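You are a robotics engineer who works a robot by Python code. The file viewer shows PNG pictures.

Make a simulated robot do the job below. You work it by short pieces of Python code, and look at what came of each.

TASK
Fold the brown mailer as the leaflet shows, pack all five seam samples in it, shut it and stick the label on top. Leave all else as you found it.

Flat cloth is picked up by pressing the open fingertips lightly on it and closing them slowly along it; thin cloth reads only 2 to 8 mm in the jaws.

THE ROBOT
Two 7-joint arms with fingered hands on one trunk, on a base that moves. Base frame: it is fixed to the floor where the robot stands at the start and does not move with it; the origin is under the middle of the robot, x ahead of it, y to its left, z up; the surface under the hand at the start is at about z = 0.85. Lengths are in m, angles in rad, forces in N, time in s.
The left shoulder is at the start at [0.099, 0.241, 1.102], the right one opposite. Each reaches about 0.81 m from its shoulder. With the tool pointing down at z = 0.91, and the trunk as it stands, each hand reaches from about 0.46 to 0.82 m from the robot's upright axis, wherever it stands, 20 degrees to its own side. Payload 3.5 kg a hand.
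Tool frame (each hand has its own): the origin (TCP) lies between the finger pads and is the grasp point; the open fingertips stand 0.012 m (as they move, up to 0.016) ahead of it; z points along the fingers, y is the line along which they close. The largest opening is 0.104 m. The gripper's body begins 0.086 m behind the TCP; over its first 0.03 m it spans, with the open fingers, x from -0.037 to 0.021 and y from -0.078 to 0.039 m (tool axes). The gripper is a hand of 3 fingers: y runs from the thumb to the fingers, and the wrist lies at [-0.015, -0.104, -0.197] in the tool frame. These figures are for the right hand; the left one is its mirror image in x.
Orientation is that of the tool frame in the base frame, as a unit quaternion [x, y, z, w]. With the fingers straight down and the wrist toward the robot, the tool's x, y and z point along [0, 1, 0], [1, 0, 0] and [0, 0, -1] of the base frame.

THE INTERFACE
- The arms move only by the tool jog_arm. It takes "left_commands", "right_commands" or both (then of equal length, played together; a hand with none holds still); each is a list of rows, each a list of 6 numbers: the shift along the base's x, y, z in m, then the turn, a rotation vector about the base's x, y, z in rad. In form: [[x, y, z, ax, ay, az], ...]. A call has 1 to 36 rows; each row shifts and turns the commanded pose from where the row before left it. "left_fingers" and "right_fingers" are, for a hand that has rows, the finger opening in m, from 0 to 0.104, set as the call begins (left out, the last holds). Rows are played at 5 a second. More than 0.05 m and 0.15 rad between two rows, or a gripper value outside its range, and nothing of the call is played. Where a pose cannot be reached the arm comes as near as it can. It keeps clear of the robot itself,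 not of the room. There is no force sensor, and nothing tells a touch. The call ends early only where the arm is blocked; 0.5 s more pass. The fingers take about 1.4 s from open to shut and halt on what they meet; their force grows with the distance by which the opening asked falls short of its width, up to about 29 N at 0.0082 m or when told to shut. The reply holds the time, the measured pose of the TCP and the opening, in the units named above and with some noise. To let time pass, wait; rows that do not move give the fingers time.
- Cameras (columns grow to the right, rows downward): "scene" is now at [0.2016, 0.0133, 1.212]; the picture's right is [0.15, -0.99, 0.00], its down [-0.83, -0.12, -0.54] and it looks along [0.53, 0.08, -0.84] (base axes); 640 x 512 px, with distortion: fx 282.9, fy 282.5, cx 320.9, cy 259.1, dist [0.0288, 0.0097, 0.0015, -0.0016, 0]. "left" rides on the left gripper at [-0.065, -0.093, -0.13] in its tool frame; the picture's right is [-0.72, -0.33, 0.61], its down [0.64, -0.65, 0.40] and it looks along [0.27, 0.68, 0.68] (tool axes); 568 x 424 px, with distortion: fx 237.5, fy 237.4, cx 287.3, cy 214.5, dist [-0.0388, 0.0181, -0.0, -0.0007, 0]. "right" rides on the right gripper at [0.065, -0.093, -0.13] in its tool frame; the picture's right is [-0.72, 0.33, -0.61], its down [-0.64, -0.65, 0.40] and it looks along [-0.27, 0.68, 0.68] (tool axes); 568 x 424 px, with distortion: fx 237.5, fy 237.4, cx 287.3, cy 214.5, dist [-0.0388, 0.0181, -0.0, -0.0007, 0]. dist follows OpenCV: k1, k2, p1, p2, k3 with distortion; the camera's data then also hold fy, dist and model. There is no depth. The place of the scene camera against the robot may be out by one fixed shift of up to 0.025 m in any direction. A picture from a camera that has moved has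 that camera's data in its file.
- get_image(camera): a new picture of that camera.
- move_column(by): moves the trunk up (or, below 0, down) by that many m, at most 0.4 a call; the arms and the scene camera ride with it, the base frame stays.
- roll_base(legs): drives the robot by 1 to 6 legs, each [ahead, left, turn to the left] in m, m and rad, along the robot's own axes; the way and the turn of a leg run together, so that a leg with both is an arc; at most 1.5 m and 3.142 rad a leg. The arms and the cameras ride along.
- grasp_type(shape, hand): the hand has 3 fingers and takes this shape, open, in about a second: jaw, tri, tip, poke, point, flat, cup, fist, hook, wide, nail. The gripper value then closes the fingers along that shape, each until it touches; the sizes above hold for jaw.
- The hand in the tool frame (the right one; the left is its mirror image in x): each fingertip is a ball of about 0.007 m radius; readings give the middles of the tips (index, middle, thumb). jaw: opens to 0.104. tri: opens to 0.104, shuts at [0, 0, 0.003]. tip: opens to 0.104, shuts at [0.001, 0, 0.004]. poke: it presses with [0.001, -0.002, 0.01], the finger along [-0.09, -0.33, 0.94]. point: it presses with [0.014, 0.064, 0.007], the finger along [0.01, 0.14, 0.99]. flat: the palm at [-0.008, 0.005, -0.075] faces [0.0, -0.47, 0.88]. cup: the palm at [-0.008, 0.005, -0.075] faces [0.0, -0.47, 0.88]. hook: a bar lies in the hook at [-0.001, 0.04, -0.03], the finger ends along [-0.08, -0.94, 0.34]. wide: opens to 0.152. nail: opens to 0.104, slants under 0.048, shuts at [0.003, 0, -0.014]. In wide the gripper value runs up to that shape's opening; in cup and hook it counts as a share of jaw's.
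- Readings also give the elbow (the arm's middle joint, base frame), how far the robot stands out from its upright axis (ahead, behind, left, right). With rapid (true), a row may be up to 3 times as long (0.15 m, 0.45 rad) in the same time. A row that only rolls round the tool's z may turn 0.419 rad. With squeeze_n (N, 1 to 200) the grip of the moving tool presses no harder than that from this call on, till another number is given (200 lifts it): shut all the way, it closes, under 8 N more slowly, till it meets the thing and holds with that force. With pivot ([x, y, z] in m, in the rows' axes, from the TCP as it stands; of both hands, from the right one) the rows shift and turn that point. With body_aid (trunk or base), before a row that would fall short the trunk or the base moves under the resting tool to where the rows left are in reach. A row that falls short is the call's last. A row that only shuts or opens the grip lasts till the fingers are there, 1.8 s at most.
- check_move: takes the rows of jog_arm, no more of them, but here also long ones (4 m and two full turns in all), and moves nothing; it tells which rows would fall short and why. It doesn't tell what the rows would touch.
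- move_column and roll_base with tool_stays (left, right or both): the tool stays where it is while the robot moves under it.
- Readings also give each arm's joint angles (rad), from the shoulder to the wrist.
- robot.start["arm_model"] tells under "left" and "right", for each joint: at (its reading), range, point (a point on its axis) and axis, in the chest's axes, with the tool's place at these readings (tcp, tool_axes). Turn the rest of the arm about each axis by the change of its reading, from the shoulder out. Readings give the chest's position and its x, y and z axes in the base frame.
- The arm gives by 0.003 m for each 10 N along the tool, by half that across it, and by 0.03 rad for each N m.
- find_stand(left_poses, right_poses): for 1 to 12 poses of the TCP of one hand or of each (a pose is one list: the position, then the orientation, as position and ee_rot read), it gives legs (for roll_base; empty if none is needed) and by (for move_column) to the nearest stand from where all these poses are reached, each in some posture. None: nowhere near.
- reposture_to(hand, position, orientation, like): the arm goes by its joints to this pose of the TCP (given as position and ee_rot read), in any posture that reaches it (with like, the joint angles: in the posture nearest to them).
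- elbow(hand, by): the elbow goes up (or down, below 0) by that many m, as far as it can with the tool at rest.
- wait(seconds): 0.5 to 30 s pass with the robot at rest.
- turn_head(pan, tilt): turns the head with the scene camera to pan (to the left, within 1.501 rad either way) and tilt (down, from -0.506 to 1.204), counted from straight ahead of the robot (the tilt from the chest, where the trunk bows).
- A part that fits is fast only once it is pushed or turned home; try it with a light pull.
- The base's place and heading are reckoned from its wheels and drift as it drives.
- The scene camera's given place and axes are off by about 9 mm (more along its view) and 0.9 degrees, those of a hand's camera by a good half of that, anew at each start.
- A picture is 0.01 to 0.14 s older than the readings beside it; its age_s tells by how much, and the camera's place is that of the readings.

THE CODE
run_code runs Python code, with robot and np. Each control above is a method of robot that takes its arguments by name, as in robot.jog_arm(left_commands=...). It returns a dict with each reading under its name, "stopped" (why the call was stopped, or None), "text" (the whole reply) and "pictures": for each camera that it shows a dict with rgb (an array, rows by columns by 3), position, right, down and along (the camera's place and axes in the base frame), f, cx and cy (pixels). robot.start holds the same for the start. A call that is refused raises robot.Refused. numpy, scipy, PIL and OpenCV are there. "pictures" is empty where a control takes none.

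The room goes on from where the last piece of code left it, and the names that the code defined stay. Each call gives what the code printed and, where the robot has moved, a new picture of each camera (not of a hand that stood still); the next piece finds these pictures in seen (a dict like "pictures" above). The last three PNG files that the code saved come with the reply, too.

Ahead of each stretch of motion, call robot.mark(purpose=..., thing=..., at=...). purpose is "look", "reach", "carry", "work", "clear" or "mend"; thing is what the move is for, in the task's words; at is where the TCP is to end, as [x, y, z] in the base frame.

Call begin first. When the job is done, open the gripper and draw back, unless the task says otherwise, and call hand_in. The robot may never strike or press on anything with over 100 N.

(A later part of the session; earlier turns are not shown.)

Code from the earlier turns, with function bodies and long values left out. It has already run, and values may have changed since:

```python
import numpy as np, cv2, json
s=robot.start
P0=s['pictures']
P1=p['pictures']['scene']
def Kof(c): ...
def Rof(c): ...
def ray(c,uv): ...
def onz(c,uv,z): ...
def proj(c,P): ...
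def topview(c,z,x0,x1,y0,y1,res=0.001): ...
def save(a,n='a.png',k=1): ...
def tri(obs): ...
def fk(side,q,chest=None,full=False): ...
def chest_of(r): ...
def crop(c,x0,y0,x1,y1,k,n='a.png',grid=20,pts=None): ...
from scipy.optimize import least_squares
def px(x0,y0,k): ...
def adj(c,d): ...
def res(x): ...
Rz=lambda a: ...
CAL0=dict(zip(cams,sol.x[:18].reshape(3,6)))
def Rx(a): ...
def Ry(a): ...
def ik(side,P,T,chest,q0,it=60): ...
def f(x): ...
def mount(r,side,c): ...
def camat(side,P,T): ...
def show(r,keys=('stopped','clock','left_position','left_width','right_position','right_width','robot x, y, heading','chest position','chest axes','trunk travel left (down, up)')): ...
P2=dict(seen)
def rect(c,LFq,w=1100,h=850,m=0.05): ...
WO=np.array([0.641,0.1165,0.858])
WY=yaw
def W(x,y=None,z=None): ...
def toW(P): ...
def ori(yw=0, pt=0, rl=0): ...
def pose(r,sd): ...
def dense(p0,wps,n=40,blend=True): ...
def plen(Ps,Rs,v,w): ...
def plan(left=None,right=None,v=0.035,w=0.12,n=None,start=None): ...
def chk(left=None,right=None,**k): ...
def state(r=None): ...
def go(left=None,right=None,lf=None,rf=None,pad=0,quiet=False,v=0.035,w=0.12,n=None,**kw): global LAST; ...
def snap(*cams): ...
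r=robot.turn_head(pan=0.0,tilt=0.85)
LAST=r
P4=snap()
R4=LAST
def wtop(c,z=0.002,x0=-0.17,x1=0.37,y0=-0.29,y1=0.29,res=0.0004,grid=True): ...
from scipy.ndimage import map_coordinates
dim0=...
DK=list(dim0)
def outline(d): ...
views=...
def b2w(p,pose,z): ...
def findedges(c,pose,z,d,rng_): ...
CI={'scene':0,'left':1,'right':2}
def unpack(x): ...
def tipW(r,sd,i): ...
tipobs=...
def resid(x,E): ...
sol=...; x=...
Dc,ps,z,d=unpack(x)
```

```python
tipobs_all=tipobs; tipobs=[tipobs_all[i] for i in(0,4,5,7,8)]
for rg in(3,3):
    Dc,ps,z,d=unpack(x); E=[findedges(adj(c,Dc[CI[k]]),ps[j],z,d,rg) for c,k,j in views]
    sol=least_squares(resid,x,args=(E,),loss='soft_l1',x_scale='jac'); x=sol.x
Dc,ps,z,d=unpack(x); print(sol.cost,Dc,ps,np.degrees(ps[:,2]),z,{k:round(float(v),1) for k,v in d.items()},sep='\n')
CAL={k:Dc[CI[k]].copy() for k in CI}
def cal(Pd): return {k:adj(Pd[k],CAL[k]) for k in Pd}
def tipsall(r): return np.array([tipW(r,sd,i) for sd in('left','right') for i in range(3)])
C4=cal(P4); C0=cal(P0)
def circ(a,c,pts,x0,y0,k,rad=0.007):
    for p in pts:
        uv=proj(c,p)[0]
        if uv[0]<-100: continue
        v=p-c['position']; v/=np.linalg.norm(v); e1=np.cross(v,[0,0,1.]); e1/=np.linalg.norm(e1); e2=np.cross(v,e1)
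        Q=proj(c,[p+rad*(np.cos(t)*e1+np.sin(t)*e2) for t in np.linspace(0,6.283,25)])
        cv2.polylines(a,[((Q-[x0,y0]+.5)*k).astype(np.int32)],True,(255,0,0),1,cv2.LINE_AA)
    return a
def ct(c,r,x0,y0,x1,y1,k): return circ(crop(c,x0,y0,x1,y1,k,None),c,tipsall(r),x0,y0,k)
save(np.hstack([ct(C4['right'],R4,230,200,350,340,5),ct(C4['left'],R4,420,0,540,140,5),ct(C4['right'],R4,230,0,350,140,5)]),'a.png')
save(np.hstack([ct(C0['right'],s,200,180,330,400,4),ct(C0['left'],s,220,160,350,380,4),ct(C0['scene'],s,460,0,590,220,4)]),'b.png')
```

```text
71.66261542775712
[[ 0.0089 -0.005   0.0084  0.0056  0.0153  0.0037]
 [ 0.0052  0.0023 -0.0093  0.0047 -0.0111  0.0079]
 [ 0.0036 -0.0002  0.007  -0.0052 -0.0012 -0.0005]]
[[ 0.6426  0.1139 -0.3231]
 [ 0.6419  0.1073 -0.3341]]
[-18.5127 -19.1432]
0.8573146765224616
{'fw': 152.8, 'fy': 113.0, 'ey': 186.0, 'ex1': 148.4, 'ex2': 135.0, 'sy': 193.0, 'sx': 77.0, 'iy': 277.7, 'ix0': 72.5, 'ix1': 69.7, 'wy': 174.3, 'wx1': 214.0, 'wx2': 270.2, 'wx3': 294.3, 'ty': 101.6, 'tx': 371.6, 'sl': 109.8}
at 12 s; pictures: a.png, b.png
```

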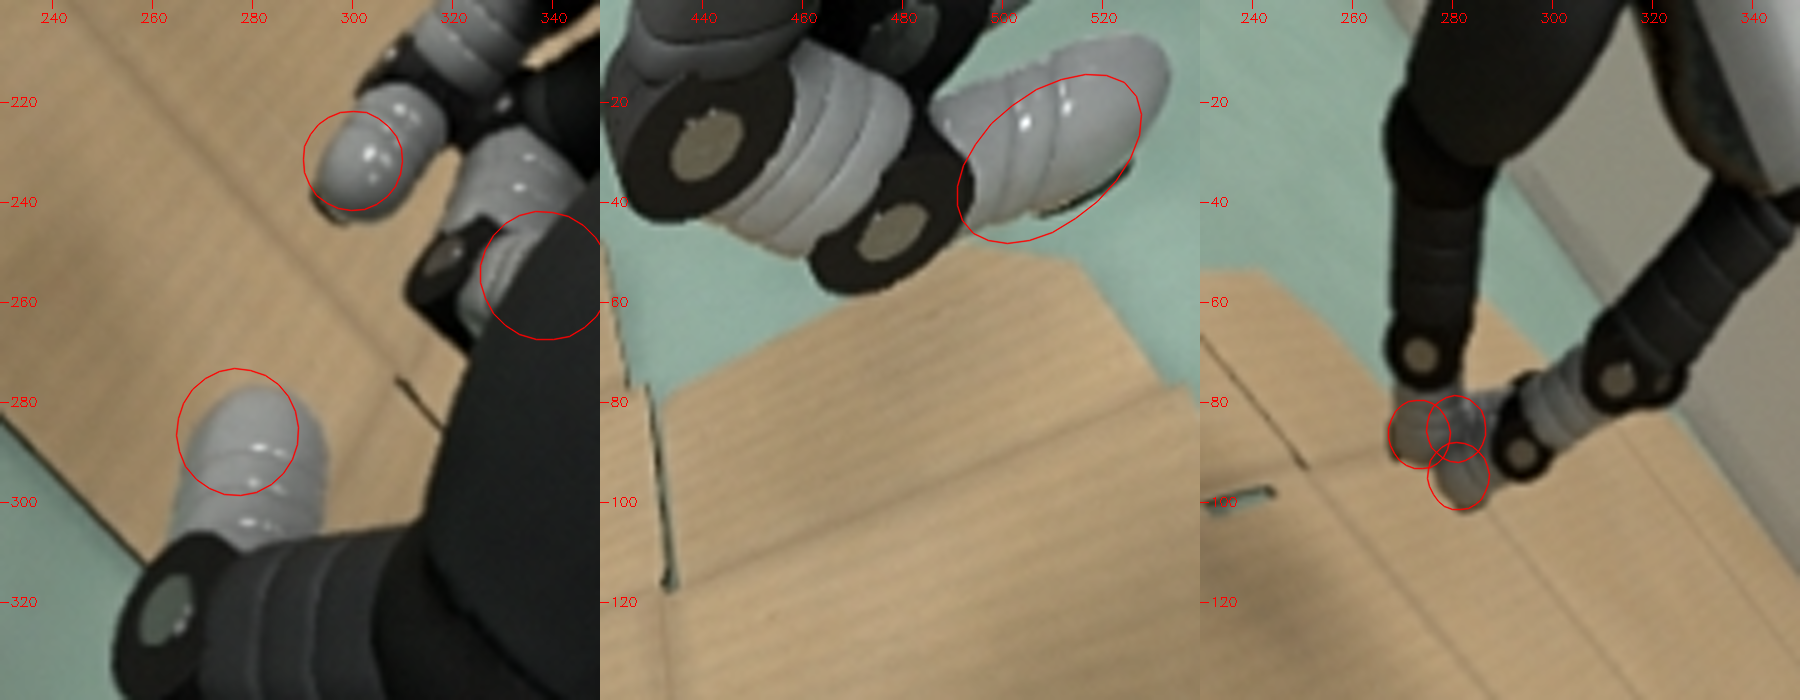

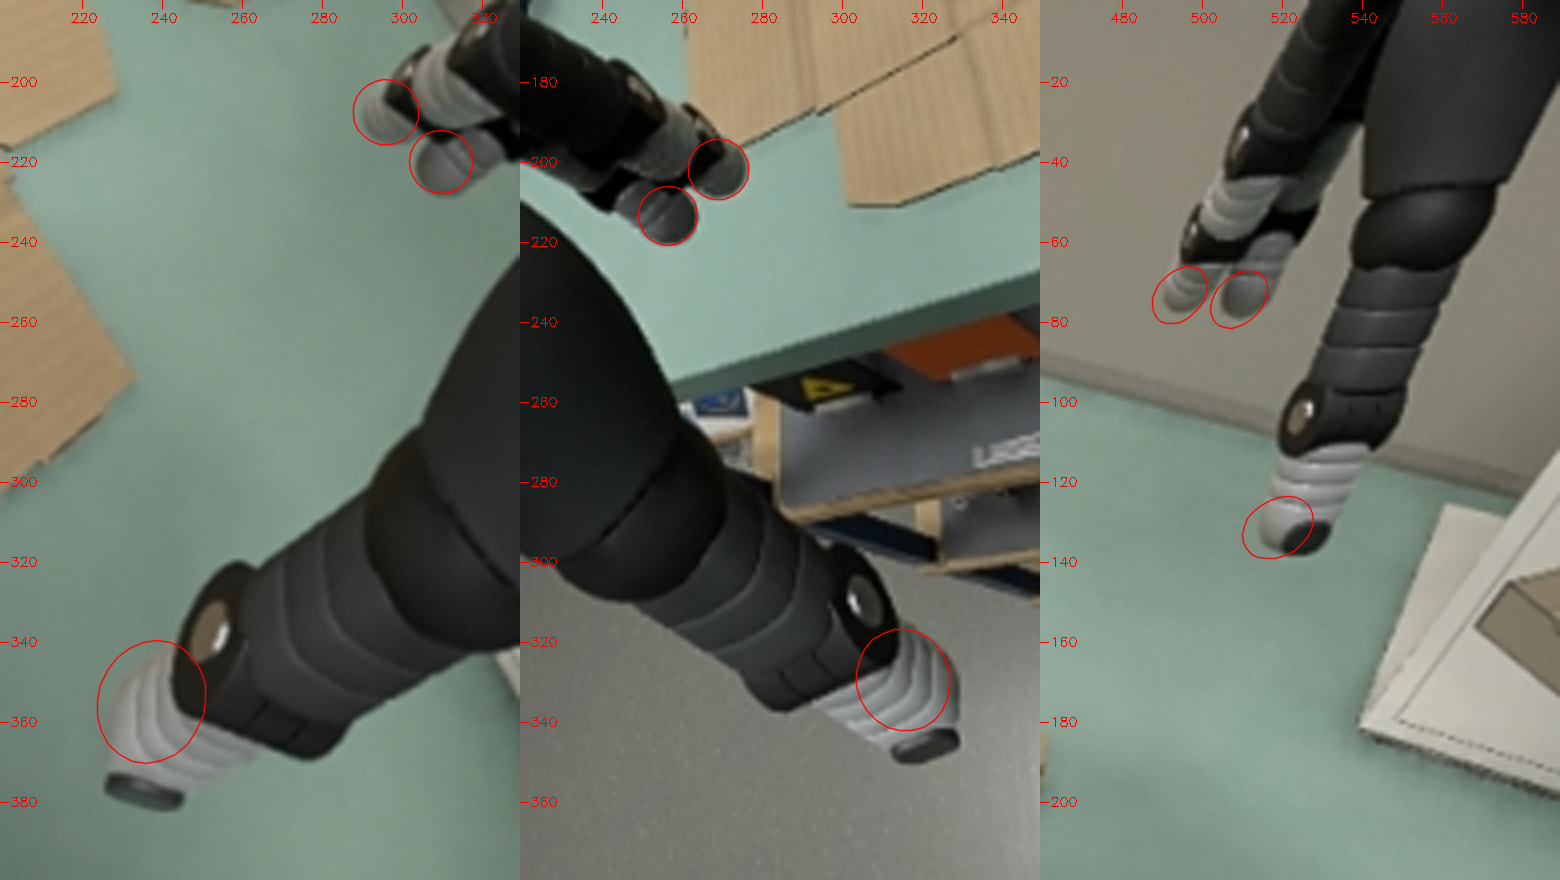

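```python
WO=np.array([ps[1,0],ps[1,1],0.855]); WY=ps[1,2]
def totool(r,sd,X): P,T=pose(r,sd); return (np.array(X)-P)@T
def onplane(c,uv,p0,n):
    dd=ray(c,uv); o=np.array(c['position']); return o+dd*(((p0-o)@n)/(dd@n))[:,None]
for nm,a,b in(('DIP',(309,211),(478,46)),('PIP',(330,186),(441,28.5)),('nail edge',(294,242),(526,31.5))):
    X,e=tri([(C4['right'],np.array(a)),(C4['left'],np.array(b))]); print(nm,totool(R4,'right',X)*1000,e)
P,T=pose(R4,'right')
print('thumb IP',totool(R4,'right',onplane(C4['right'],[(263,321.5)],P+T[:,0]*0.0125,T[:,0]))*1000)
print('idx nail, left cam',totool(R4,'right',onplane(C4['left'],[(526,31.5),(507,43),(533,14),(470,58)],P+T[:,0]*0.003,T[:,0]))*1000)
def toolview(c,r,sd,xoff,y0=-0.12,y1=0.09,z0=-0.15,z1=0.03,res=0.00025):
    P,T=pose(r,sd); Y,Z=np.meshgrid(np.arange(y0,y1,res),np.arange(z0,z1,res))
    uv=proj(c,P+np.c_[np.full(Y.size,xoff),Y.ravel(),Z.ravel()]@T.T).astype(np.float32)
    a=cv2.remap(c['rgb'],uv[:,0].reshape(Y.shape),uv[:,1].reshape(Y.shape),cv2.INTER_CUBIC)
    for y in np.arange(np.ceil(y0/.01),y1/.01)*.01:
        if round(y*100)%2==0: cv2.putText(a,str(int(round(y*1000))),(int((y-y0)/res)-12,12),0,0.4,(255,0,0),1)
        for z in np.arange(np.ceil(z0/.01),z1/.01)*.01: cv2.circle(a,(int((y-y0)/res),int((z-z0)/res)),1,(255,0,0),-1)
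    for z in np.arange(np.ceil(z0/.02),z1/.02)*.02: cv2.putText(a,str(int(round(z*1000))),(2,int((z-z0)/res)+4),0,0.4,(255,0,0),1)
    return a
save(np.hstack([toolview(C4['right'],R4,'right',0.003),toolview(C4['scene'],R4,'left',-0.003)]),'a.png')
save(np.hstack([toolview(C4['right'],R4,'left',-0.003),toolview(C4['left'],R4,'right',0.003)]),'b.png')
```

```text
DIP [  5.7765  36.6788 -20.6031] [[-1.7, 0.4], [-1.9, -1.3]]
PIP [  7.5019  49.3227 -41.0888] [[-0.0, 0.0], [-0.0, -0.0]]
nail edge [ 0.7896 15.6522 -9.0013] [[-0.7, 0.1], [-0.9, -0.5]]
thumb IP [[ 12.5    -51.6956 -34.8697]]
idx nail, left cam [[  3.      16.0665  -9.8316]
 [  3.      23.6279  -9.7128]
 [  3.      13.3409 -16.6077]
 [  3.      39.9097 -13.6949]]
at 12 s; pictures: a.png, b.png
```

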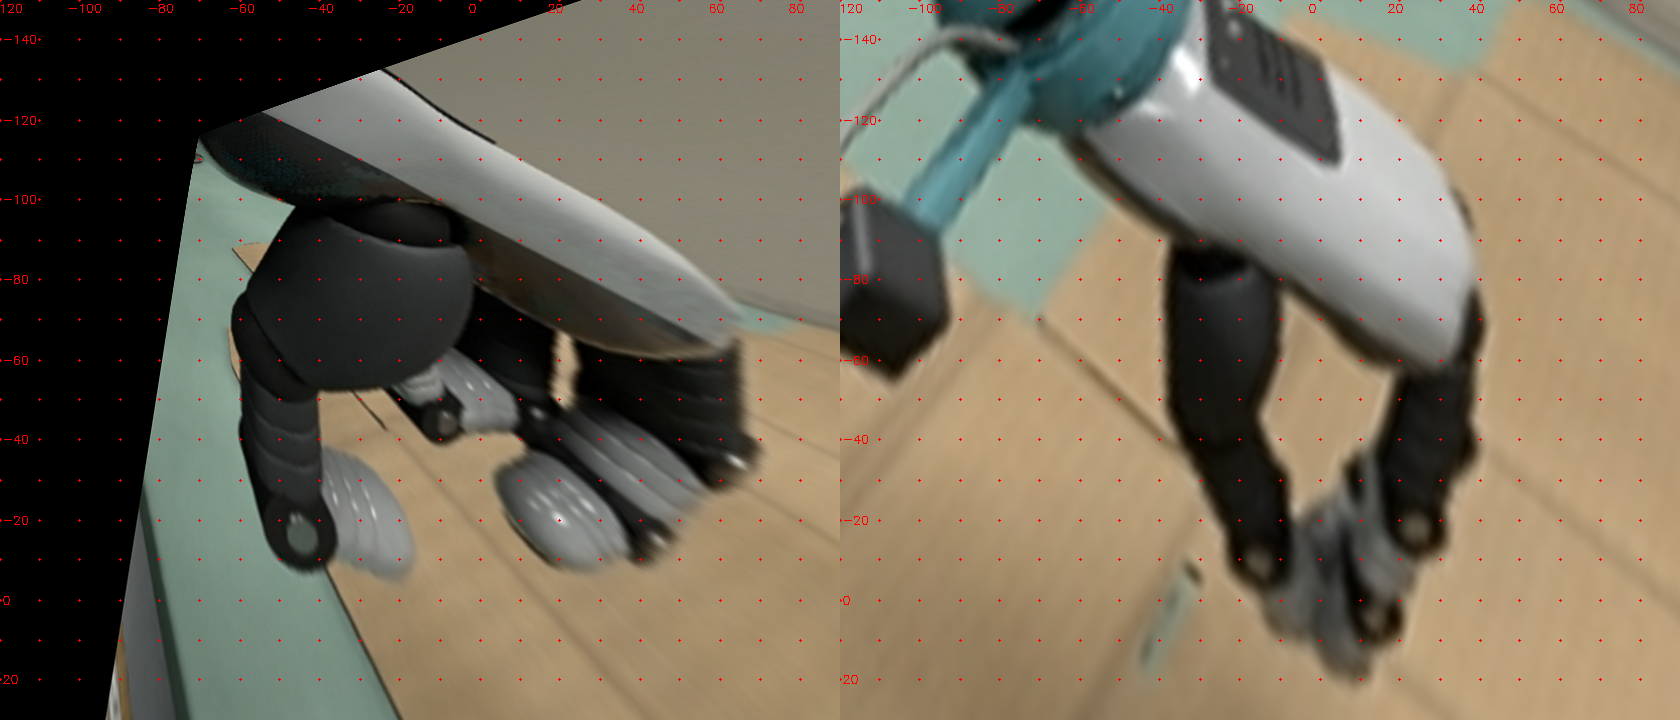

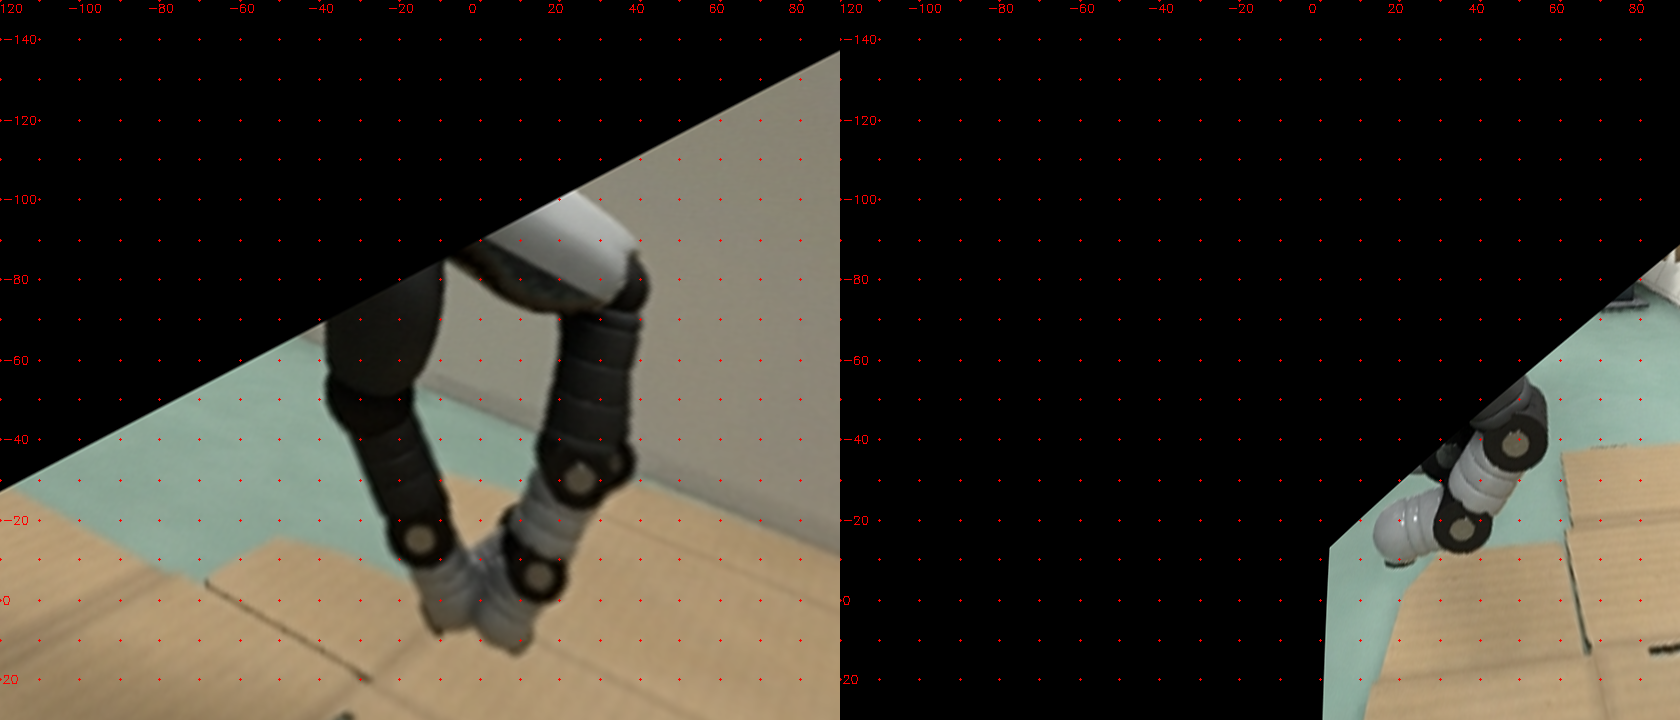

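```python
robot.mark(purpose="reach", thing="brown mailer's floor and front wall", at=W(-0.139,-0.055,0.0).tolist())
TL=ori(-70,10); TR=ori(0,4)
chk(left=(W(0.005,0.05,0.018),TL),right=(W(-0.139,-0.055,0.004),TR))
go(left=(W(0.005,0.05,0.018),TL),right=(W(-0.139,-0.055,0.004),TR),rf=0.04,v=0.02)
go(left=(W(0.005,0.05,0.014),TL),right=(W(-0.139,-0.055,-0.002),TR))
```

```text
every row is in reach
left fingertips at the last pose, as now bent (base frame): [[0.656, 0.149, 0.87], [0.673, 0.15, 0.87], [0.662, 0.159, 0.871]]
right fingertips at the last pose, as now bent (base frame): [[0.512, 0.096, 0.874], [0.482, 0.095, 0.905], [0.47, 0.11, 0.872]]
left jaw w 0.0 TCP [ 4.4 50.2 18.7] err [-0.6  0.2  0.7] rot [ 0.1 -0.2  0.2] q [ 0.9   0.45 -0.9   1.44  1.29 -0.98 -0.62]
   tipsW [[-0.5, 44.3, 15.7], [11.6, 52.2, 16.4], [3.0, 50.4, 17.9]] tool [[-6.6, 3.3, 3.6], [7.5, 0.2, 2.4], [-1.2, -0.8, 0.7]]
right nail w 0.04 TCP [-139.7  -54.9    3.4] err [-0.7  0.1 -0.6] rot [-0.3  0.   0.2] q [ 0.92  0.45 -1.49  2.16  0.12 -1.7   1.5 ]
   tipsW [[-113.7, -53.6, 19.3], [-146.2, -63.1, 50.2], [-167.9, -54.7, 16.6]] tool [[1.1, 27.1, -14.1], [-8.5, -3.2, -47.1], [0.2, -27.2, -15.1]]
left jaw w 0.0 TCP [ 4.5 50.3 14. ] err [-0.5  0.3  0. ] rot [ 0.1 -0.2  0.3] q [ 0.9   0.45 -0.9   1.43  1.29 -0.97 -0.63]
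   tipsW [[-0.3, 44.4, 11.0], [11.8, 52.4, 11.7], [4.9, 50.9, 13.0]] tool [[-6.6, 3.3, 3.6], [7.5, 0.2, 2.4], [0.5, -0.6, 0.9]]
right nail w 0.04 TCP [-138.9  -55.1   -2.7] err [ 0.1 -0.1 -0.7] rot [-0.3  0.   0.2] q [ 0.92  0.45 -1.51  2.15  0.12 -1.69  1.51]
   tipsW [[-112.9, -53.8, 13.2], [-145.4, -63.4, 44.1], [-167.1, -55.0, 10.5]] tool [[1.1, 27.1, -14.1], [-8.5, -3.2, -47.1], [0.2, -27.2, -15.1]]
at 14 s; pictures: scene, right, left
```

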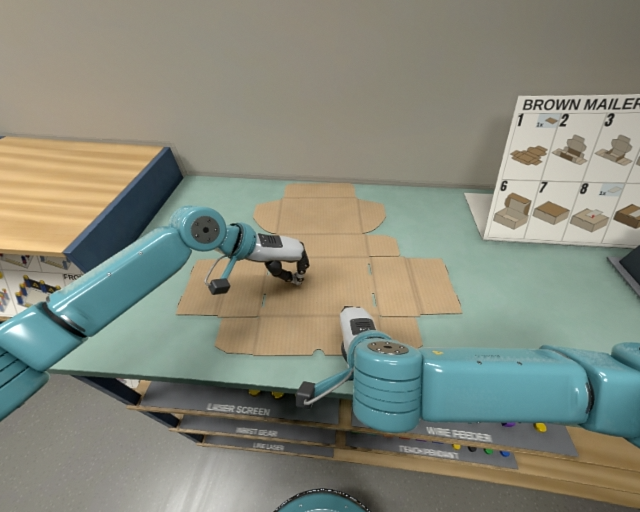

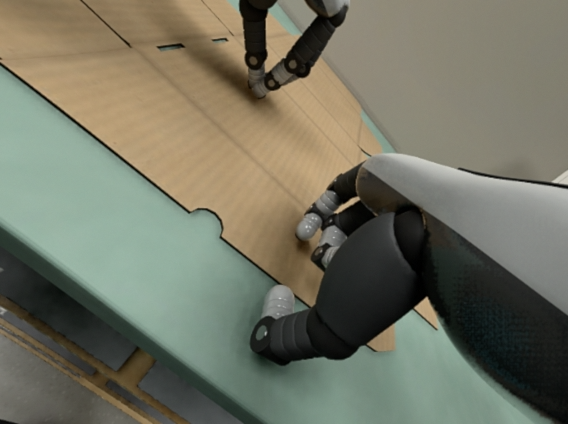

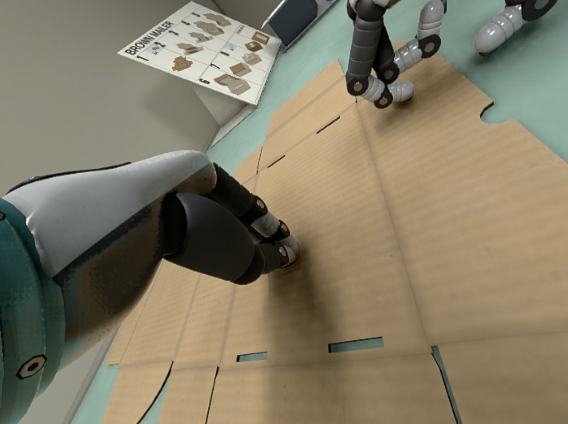

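```python
robot.mark(purpose="work", thing="brown mailer's front wall", at=W(-0.139,-0.055,-0.008).tolist())
go(left=(W(0.005,0.05,0.011),TL),right=(W(-0.139,-0.055,-0.005),TR))
go(left=(W(0.005,0.05,0.008),TL),right=(W(-0.139,-0.055,-0.008),TR))
```

```text
left jaw w 0.0 TCP [ 4.9 50.8 10.5] err [-0.1  0.8 -0.5] rot [ 0.1 -0.2  0.3] q [ 0.89  0.44 -0.9   1.42  1.29 -0.97 -0.64]
   tipsW [[0.1, 44.9, 7.5], [12.2, 52.8, 8.2], [5.2, 51.4, 9.5]] tool [[-6.6, 3.3, 3.6], [7.5, 0.2, 2.4], [0.5, -0.6, 0.9]]
right nail w 0.04 TCP [-140.1  -54.7   -4.5] err [-1.1  0.3  0.5] rot [-0.3  0.   0.2] q [ 0.92  0.45 -1.51  2.14  0.11 -1.68  1.52]
   tipsW [[-114.1, -53.4, 11.4], [-146.6, -63.0, 42.3], [-168.3, -54.5, 8.7]] tool [[1.1, 27.1, -14.1], [-8.5, -3.2, -47.1], [0.2, -27.2, -15.1]]
left jaw w 0.0 TCP [ 3.4 48.8  9.2] err [-1.6 -1.2  1.2] rot [-0.  -0.3  0.3] q [ 0.89  0.44 -0.9   1.42  1.29 -0.96 -0.64]
   tipsW [[-1.5, 42.9, 6.2], [10.6, 50.8, 6.9], [3.7, 49.4, 8.2]] tool [[-6.6, 3.3, 3.6], [7.5, 0.2, 2.4], [0.5, -0.6, 0.9]]
right nail w 0.04 TCP [-140.5  -55.9   -7.2] err [-1.5 -0.9  0.8] rot [-0.3  0.   0.2] q [ 0.91  0.45 -1.51  2.13  0.11 -1.68  1.52]
   tipsW [[-114.4, -54.6, 8.7], [-146.9, -64.1, 39.6], [-168.6, -55.7, 6.0]] tool [[1.1, 27.1, -14.1], [-8.5, -3.2, -47.1], [0.2, -27.2, -15.1]]
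at 15 s; pictures: scene, right, left
```

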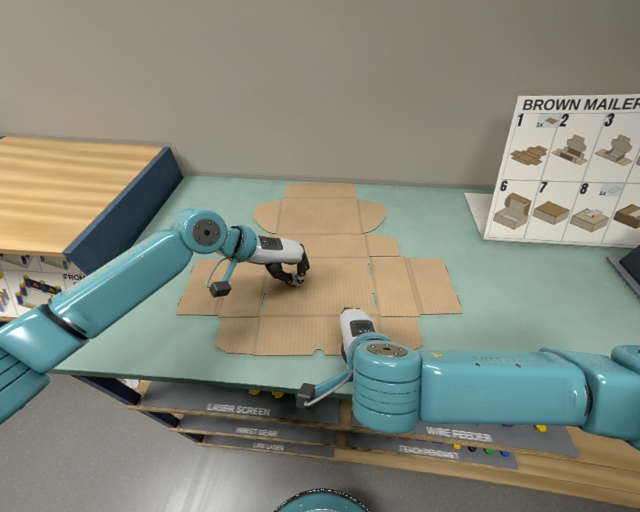

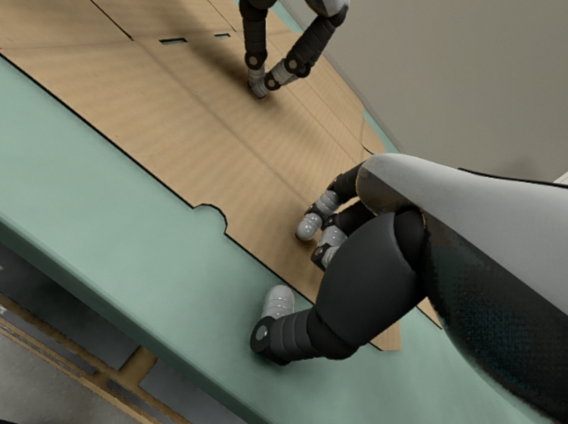

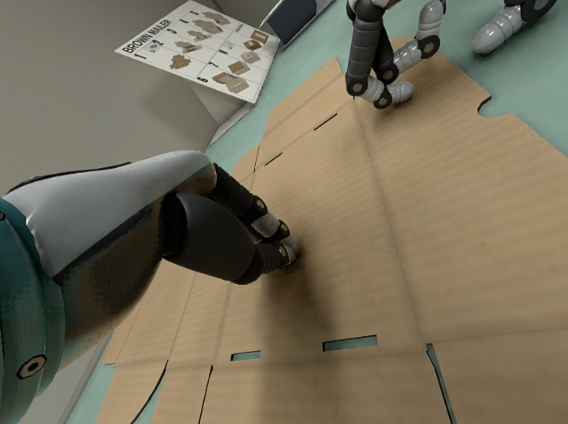

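```python
def tips(r,sd): return np.array(r[sd+'_fingertips'])
t0={sd:tips(LAST,sd) for sd in('left','right')}
zl,zr=0.008,-0.008; dl=dr=False
for i in range(4):
    if not dl: zl-=0.002
    if not dr: zr-=0.002
    go(left=(W(0.005,0.05,zl),TL),right=(W(-0.139,-0.055,zr),TR))
    dl=dl or abs(tips(LAST,'left')-t0['left']).max()>0.0003; dr=dr or abs(tips(LAST,'right')-t0['right']).max()>0.0003
    print(zl,zr,dl,dr)
    if dl and dr: break
```

```text
left jaw w 0.0 TCP [ 3.5 48.8  9.1] err [-1.5 -1.2  3.1] rot [-0.  -0.3  0.3] q [ 0.89  0.44 -0.9   1.42  1.29 -0.96 -0.65]
   tipsW [[-0.3, 43.1, 5.6], [10.7, 50.8, 6.8], [3.8, 49.4, 8.1]] tool [[-5.5, 3.4, 4.1], [7.5, 0.2, 2.4], [0.5, -0.6, 0.9]]
right nail w 0.04 TCP [-140.4  -54.8   -9.7] err [-1.4  0.2  0.3] rot [-0.3  0.   0.2] q [ 0.91  0.45 -1.52  2.13  0.1  -1.67  1.52]
   tipsW [[-114.4, -53.5, 6.2], [-146.8, -63.1, 37.1], [-168.6, -54.6, 3.5]] tool [[1.1, 27.1, -14.1], [-8.5, -3.2, -47.1], [0.2, -27.2, -15.1]]
0.006 -0.01 True False
left jaw w 0.0 TCP [ 3.5 48.8  9.1] err [-1.5 -1.2  3.1] rot [-0.  -0.3  0.3] q [ 0.89  0.44 -0.9   1.42  1.29 -0.96 -0.65]
   tipsW [[-0.3, 43.1, 5.6], [10.7, 50.8, 6.8], [3.8, 49.4, 8.1]] tool [[-5.5, 3.4, 4.1], [7.5, 0.2, 2.4], [0.5, -0.6, 0.9]]
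right nail w 0.04 TCP [-139.6  -55.2  -10. ] err [-0.6 -0.2  2. ] rot [-0.3 -0.2  0.2] q [ 0.91  0.45 -1.52  2.13  0.1  -1.67  1.52]
   tipsW [[-113.6, -53.9, 6.0], [-146.2, -63.5, 36.8], [-167.9, -55.0, 3.1]] tool [[1.1, 27.1, -14.1], [-8.5, -3.2, -47.1], [0.2, -27.2, -15.1]]
0.006 -0.012 True False
left jaw w 0.0 TCP [ 3.4 48.8  9.1] err [-1.6 -1.2  3.1] rot [-0.  -0.3  0.3] q [ 0.89  0.44 -0.9   1.42  1.29 -0.96 -0.65]
   tipsW [[-0.9, 42.5, 5.9], [10.6, 50.8, 6.8], [3.7, 49.4, 8.1]] tool [[-6.2, 3.8, 3.9], [7.5, 0.2, 2.4], [0.5, -0.6, 0.9]]
right nail w 0.0406 TCP [-139.7  -55.   -10.2] err [-0.7  0.   3.8] rot [-0.2 -0.1  0.1] q [ 0.9   0.45 -1.51  2.12  0.1  -1.66  1.52]
   tipsW [[-113.7, -53.8, 5.8], [-146.2, -63.3, 36.6], [-167.9, -54.8, 2.9]] tool [[1.1, 27.1, -14.1], [-8.5, -3.2, -47.1], [0.2, -27.2, -15.1]]
0.006 -0.014 True False
left jaw w 0.0 TCP [ 3.4 48.8  9.1] err [-1.6 -1.2  3.1] rot [ 0.  -0.4  0.3] q [ 0.89  0.44 -0.9   1.42  1.29 -0.96 -0.65]
   tipsW [[-0.9, 42.5, 5.9], [10.6, 50.8, 6.8], [3.7, 49.4, 8.1]] tool [[-6.2, 3.8, 3.9], [7.5, 0.2, 2.4], [0.5, -0.6, 0.9]]
right nail w 0.0408 TCP [-139.7  -54.9  -10.3] err [-0.7  0.1  5.7] rot [-0.2 -0.2  0.1] q [ 0.9   0.45 -1.51  2.12  0.1  -1.66  1.52]
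   tipsW [[-113.8, -53.7, 5.8], [-146.4, -63.2, 36.5], [-168.0, -54.7, 2.8]] tool [[1.1, 27.1, -14.1], [-8.5, -3.2, -47.1], [0.2, -27.2, -15.1]]
0.006 -0.016 True False
at 17 s; pictures: scene, right
```

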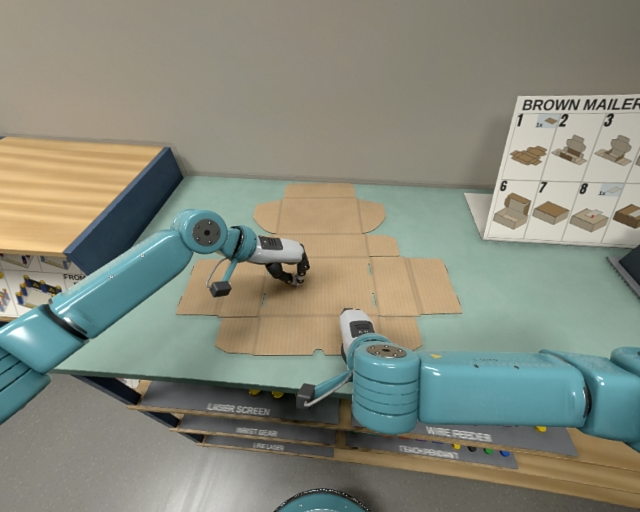

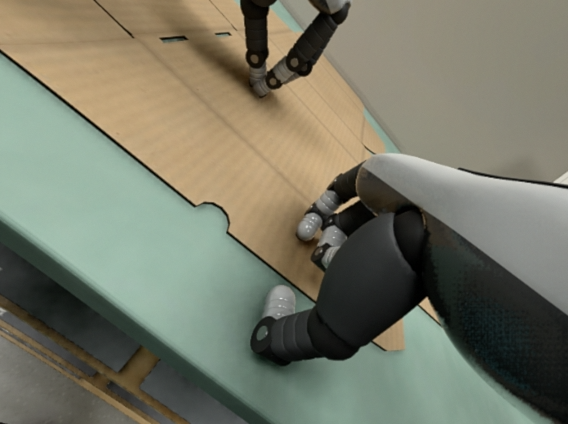

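```python
WO[2]=0.851
def at(pW,T,tp): return (W(np.array(pW))-T@np.array(tp),T)
TH=np.array([0.0002,-0.0272,-0.0151])
TR=ori(0,7)
robot.mark(purpose="work", thing="brown mailer's front wall", at=at([-0.154,-0.055,0.0055],TR,TH)[0].tolist())
go(right=at([-0.166,-0.055,0.0055],TR,TH),n=1)
go(right=at([-0.154,-0.055,0.0055],TR,TH),v=0.003)
Q=cal(snap())
save(np.hstack([crop(Q['right'],180,180,380,380,4,None),crop(Q['left'],368,0,568,200,4,None)]))
```

```text
left jaw w 0.0 TCP [ 3.4 48.7 13. ] err [-1.6 -1.3  3. ] rot [-0.  -0.3  0.3] q [ 0.89  0.44 -0.9   1.42  1.29 -0.96 -0.65]
   tipsW [[-0.9, 42.4, 9.8], [10.7, 50.7, 10.7], [3.7, 49.3, 12.0]] tool [[-6.2, 3.8, 3.9], [7.5, 0.2, 2.4], [0.5, -0.6, 0.9]]
right nail w 0.0404 TCP [-138.2  -55.2   -3.8] err [-1.   0.   2.4] rot [-0.   0.4  0.1] q [ 0.9   0.45 -1.53  2.13  0.04 -1.68  1.53]
   tipsW [[-111.8, -54.1, 12.0], [-146.7, -63.7, 42.6], [-166.9, -55.0, 8.1]] tool [[1.0, 28.0, -12.7], [-8.5, -3.2, -47.1], [0.2, -27.2, -15.1]]
left jaw w 0.0 TCP [ 3.4 48.7 13. ] err [-1.6 -1.3  3. ] rot [-0.  -0.3  0.3] q [ 0.89  0.44 -0.9   1.42  1.29 -0.96 -0.65]
   tipsW [[-1.2, 41.8, 9.2], [10.7, 50.7, 10.7], [3.7, 49.3, 12.0]] tool [[-6.7, 4.1, 4.6], [7.5, 0.2, 2.4], [0.5, -0.6, 0.9]]
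right nail w 0.0414 TCP [-127.6  -55.3   -4.7] err [-2.5 -0.1  1.5] rot [-0.   0.4  0.1] q [ 0.91  0.45 -1.52  2.1   0.06 -1.65  1.52]
   tipsW [[-101.9, -53.8, 12.0], [-136.2, -63.8, 41.7], [-157.4, -53.6, 6.8]] tool [[1.5, 27.5, -13.6], [-8.5, -3.2, -47.1], [1.8, -28.3, -14.8]]
at 19 s; pictures: scene, right, a.png
```

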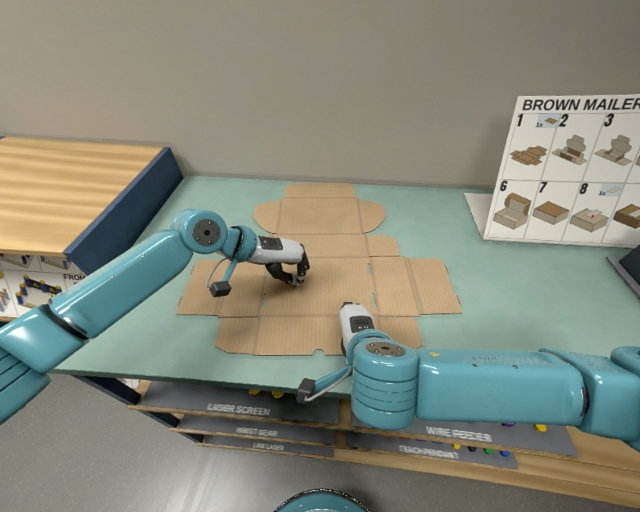

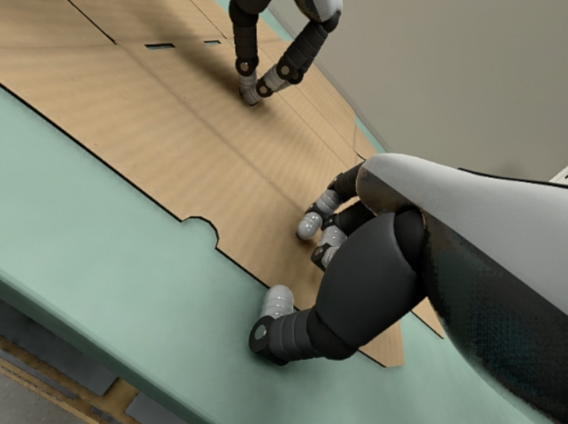

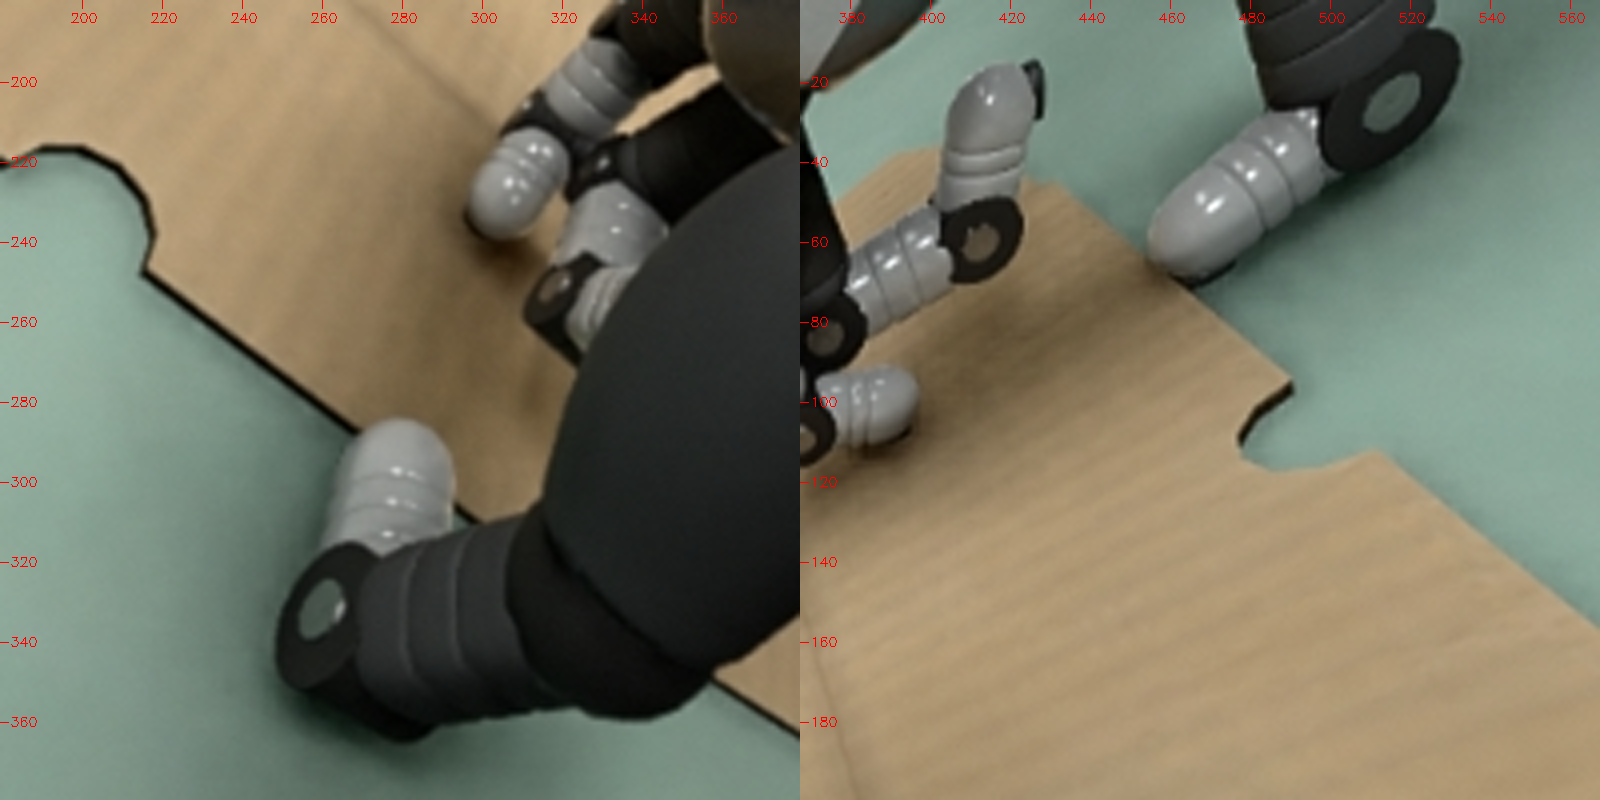

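```python
DIM=d
def fitflat(Q,pose0,z=0.8537):
    p=np.array(pose0,float)
    for rg in(6,3):
        E={k:findedges(c,p,z,DIM,rg) for k,c in Q.items()}; Pm,_=outline(DIM)
        def f(p): return np.concatenate([((proj(Q[k],b2w(Pm[[q[0] for q in e]],p,z))-np.array([q[1] for q in e]))*np.array([q[2] for q in e])).sum(1) for k,e in E.items() if e])
        so=least_squares(f,p,loss='soft_l1'); p=so.x
    print([len(e) for e in E.values()],np.median(abs(so.fun)).round(2),(toW([p[0],p[1],0])[:2]*1000).round(1),np.degrees(p[2]-WY).round(2))
    return p
fitflat(Q,[*WO[:2],WY]); fitflat(C4,[*WO[:2],WY])
go(right=[at([-0.154,-0.055,0.009],TR,TH),at([-0.1525,-0.055,0.018],TR,TH)],v=0.004)
Q=cal(snap())
save(np.hstack([crop(Q['right'],180,180,380,380,4,None),crop(Q['left'],368,0,568,200,4,None)]))
```

```text
[79, 30, 34] 0.81 [ 0.1 -1.3] 0.27
[68, 54, 45] 0.77 [1.5 1.7] -0.26
left jaw w 0.0 TCP [ 3.8 48.6 13. ] err [-1.2 -1.4  3. ] rot [-0.1 -0.3  0.2] q [ 0.89  0.44 -0.9   1.41  1.29 -0.96 -0.65]
   tipsW [[-0.8, 41.7, 9.2], [11.0, 50.6, 10.7], [4.1, 49.2, 12.0]] tool [[-6.7, 4.1, 4.6], [7.5, 0.2, 2.4], [0.5, -0.6, 0.9]]
right nail w 0.0416 TCP [-125.9  -55.3    7.4] err [-2.3 -0.1  1.1] rot [ 0.1  0.2 -0.1] q [ 0.93  0.45 -1.51  2.13  0.08 -1.67  1.52]
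   tipsW [[-100.3, -53.9, 24.2], [-134.7, -63.8, 53.8], [-155.4, -53.8, 18.4]] tool [[1.5, 27.5, -13.6], [-8.5, -3.2, -47.1], [1.4, -27.9, -14.4]]
at 21 s; pictures: scene, right, a.png
```

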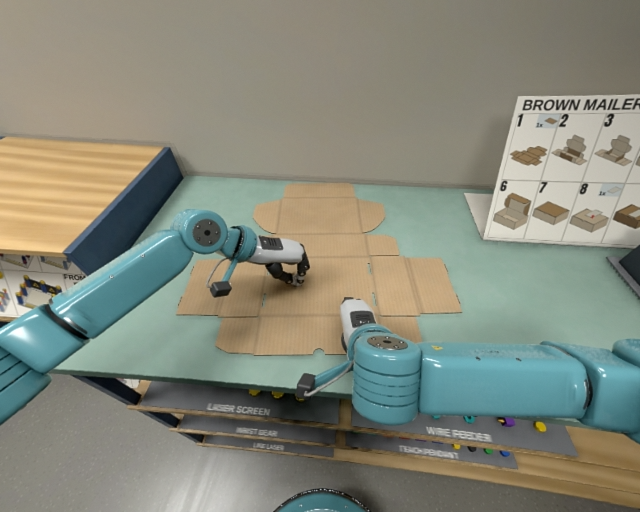

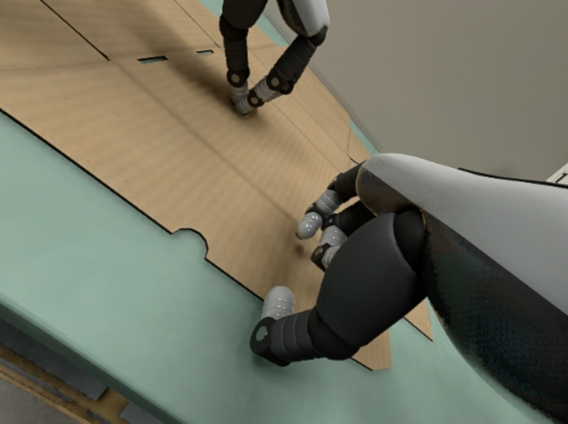

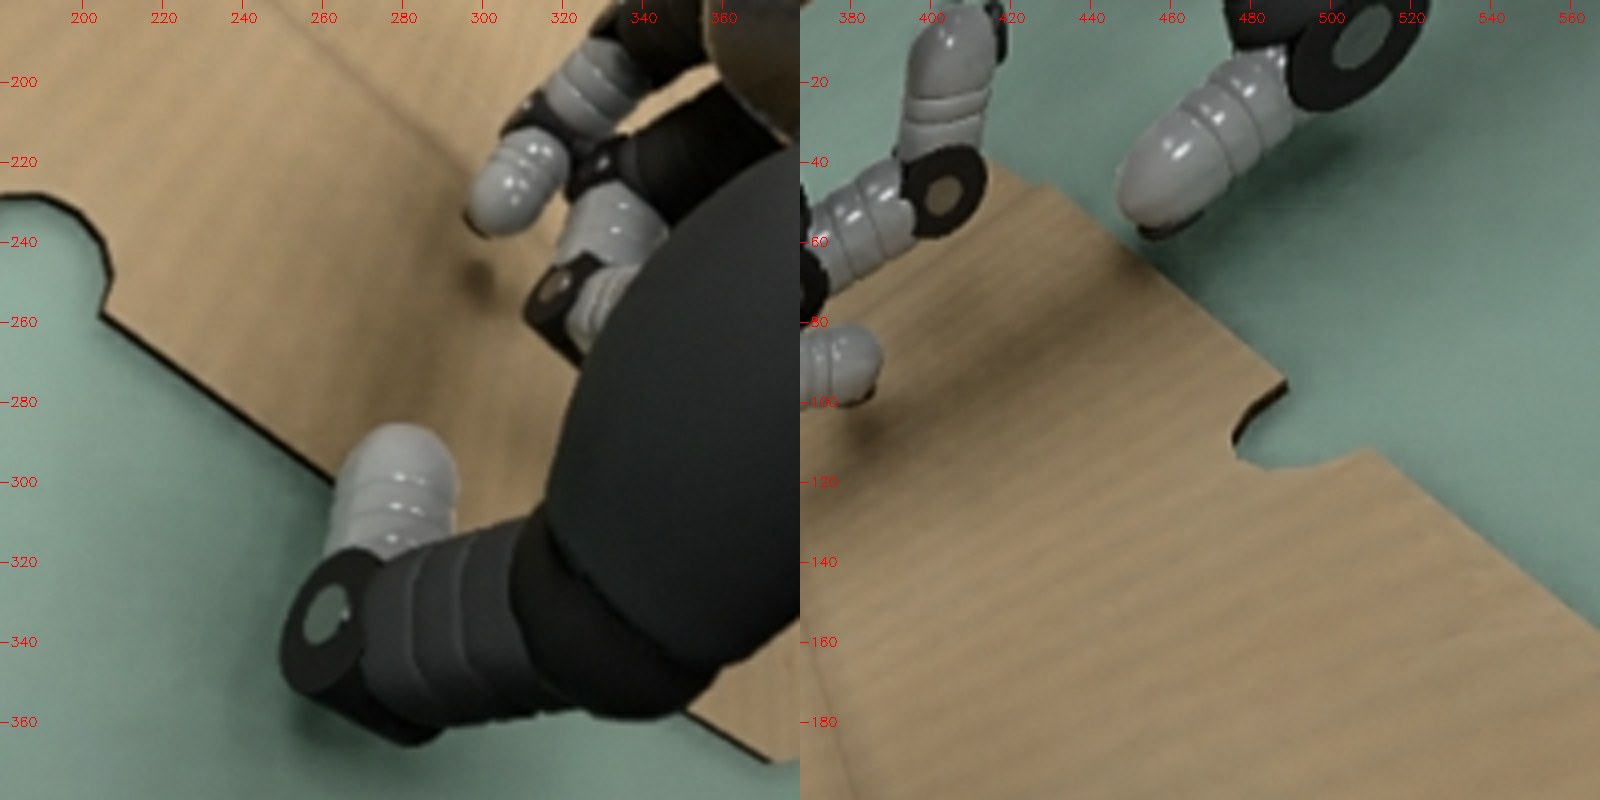

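```python
Q5=snap(); R5=LAST
views=views+[(Q5['scene'],'scene',1),(Q5['left'],'left',1),(Q5['right'],'right',1)]
_res0=resid
def resid2(x,E): return np.r_[_res0(x,E),(x[24]-0.8537)/0.00005]
for rg in(6,3,3):
    Dc,ps,z,d=unpack(x); E=[findedges(adj(c,Dc[CI[k]]),ps[j],z,d,rg) for c,k,j in views]
    sol=least_squares(resid2,x,args=(E,),loss='soft_l1',x_scale='jac'); x=sol.x
Dc,ps,z,d=unpack(x); print([len(e) for e in E],sol.cost,Dc,ps,np.degrees(ps[:,2]),z,{k:round(float(v),1) for k,v in d.items()},sep='\n')
CAL={k:Dc[CI[k]].copy() for k in CI}; DIM=d
WO[:2]=ps[1,:2]; WY=ps[1,2]
Q=cal(Q5); state()
save(np.hstack([wtop(Q[k],z=0.0027,x0=-0.19,x1=-0.06,y0=-0.11,y1=0.03,res=0.0002) for k in('left','right')]),'a.png')
save(np.hstack([ct(Q['right'],R5,240,200,340,330,6),ct(Q['left'],R5,420,0,520,130,6)]),'b.png')
save(toolview(Q['left'],R5,'right',0.0014,y0=-0.06,y1=0.05,z0=-0.05,z1=0.01,res=0.0001),'c.png')
```

```text
[94, 36, 58, 48, 46, 60, 44, 68, 55, 43, 80, 33, 31]
154.20250956588217
[[ 0.0093 -0.0043  0.0103  0.0066  0.015   0.003 ]
 [ 0.0065  0.0021 -0.0073  0.0066 -0.0108  0.0074]
 [ 0.0027  0.0004  0.0104 -0.0043 -0.0009 -0.001 ]]
[[ 0.6445  0.1136 -0.3238]
 [ 0.6432  0.1062 -0.3338]]
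[-18.551 -19.127]
0.8537023988552491
{'fw': 153.3, 'fy': 113.0, 'ey': 186.5, 'ex1': 149.1, 'ex2': 135.0, 'sy': 193.0, 'sx': 77.0, 'iy': 278.6, 'ix0': 72.7, 'ix1': 69.8, 'wy': 174.7, 'wx1': 214.0, 'wx2': 270.9, 'wx3': 294.3, 'ty': 101.9, 'tx': 372.1, 'sl': 109.8}
left jaw w 0.0 TCP [ 2.2 49.2 13. ] err [-1.2 -1.4  3. ] rot [-0.1 -0.3  0.2] q [ 0.89  0.44 -0.9   1.41  1.29 -0.96 -0.65]
   tipsW [[-2.4, 42.4, 9.2], [9.5, 51.2, 10.7], [2.6, 49.8, 12.0]] tool [[-6.7, 4.1, 4.6], [7.5, 0.2, 2.4], [0.5, -0.6, 0.9]]
right nail w 0.0416 TCP [-127.5  -54.6    7.4] err [-2.3 -0.1  1.1] rot [ 0.1  0.2 -0.1] q [ 0.93  0.45 -1.51  2.13  0.08 -1.67  1.52]
   tipsW [[-101.8, -53.2, 24.2], [-136.3, -63.2, 53.8], [-156.9, -53.2, 18.4]] tool [[1.5, 27.5, -13.6], [-8.5, -3.2, -47.1], [1.4, -27.9, -14.4]]
at 21 s; pictures: a.png, b.png, c.png
```

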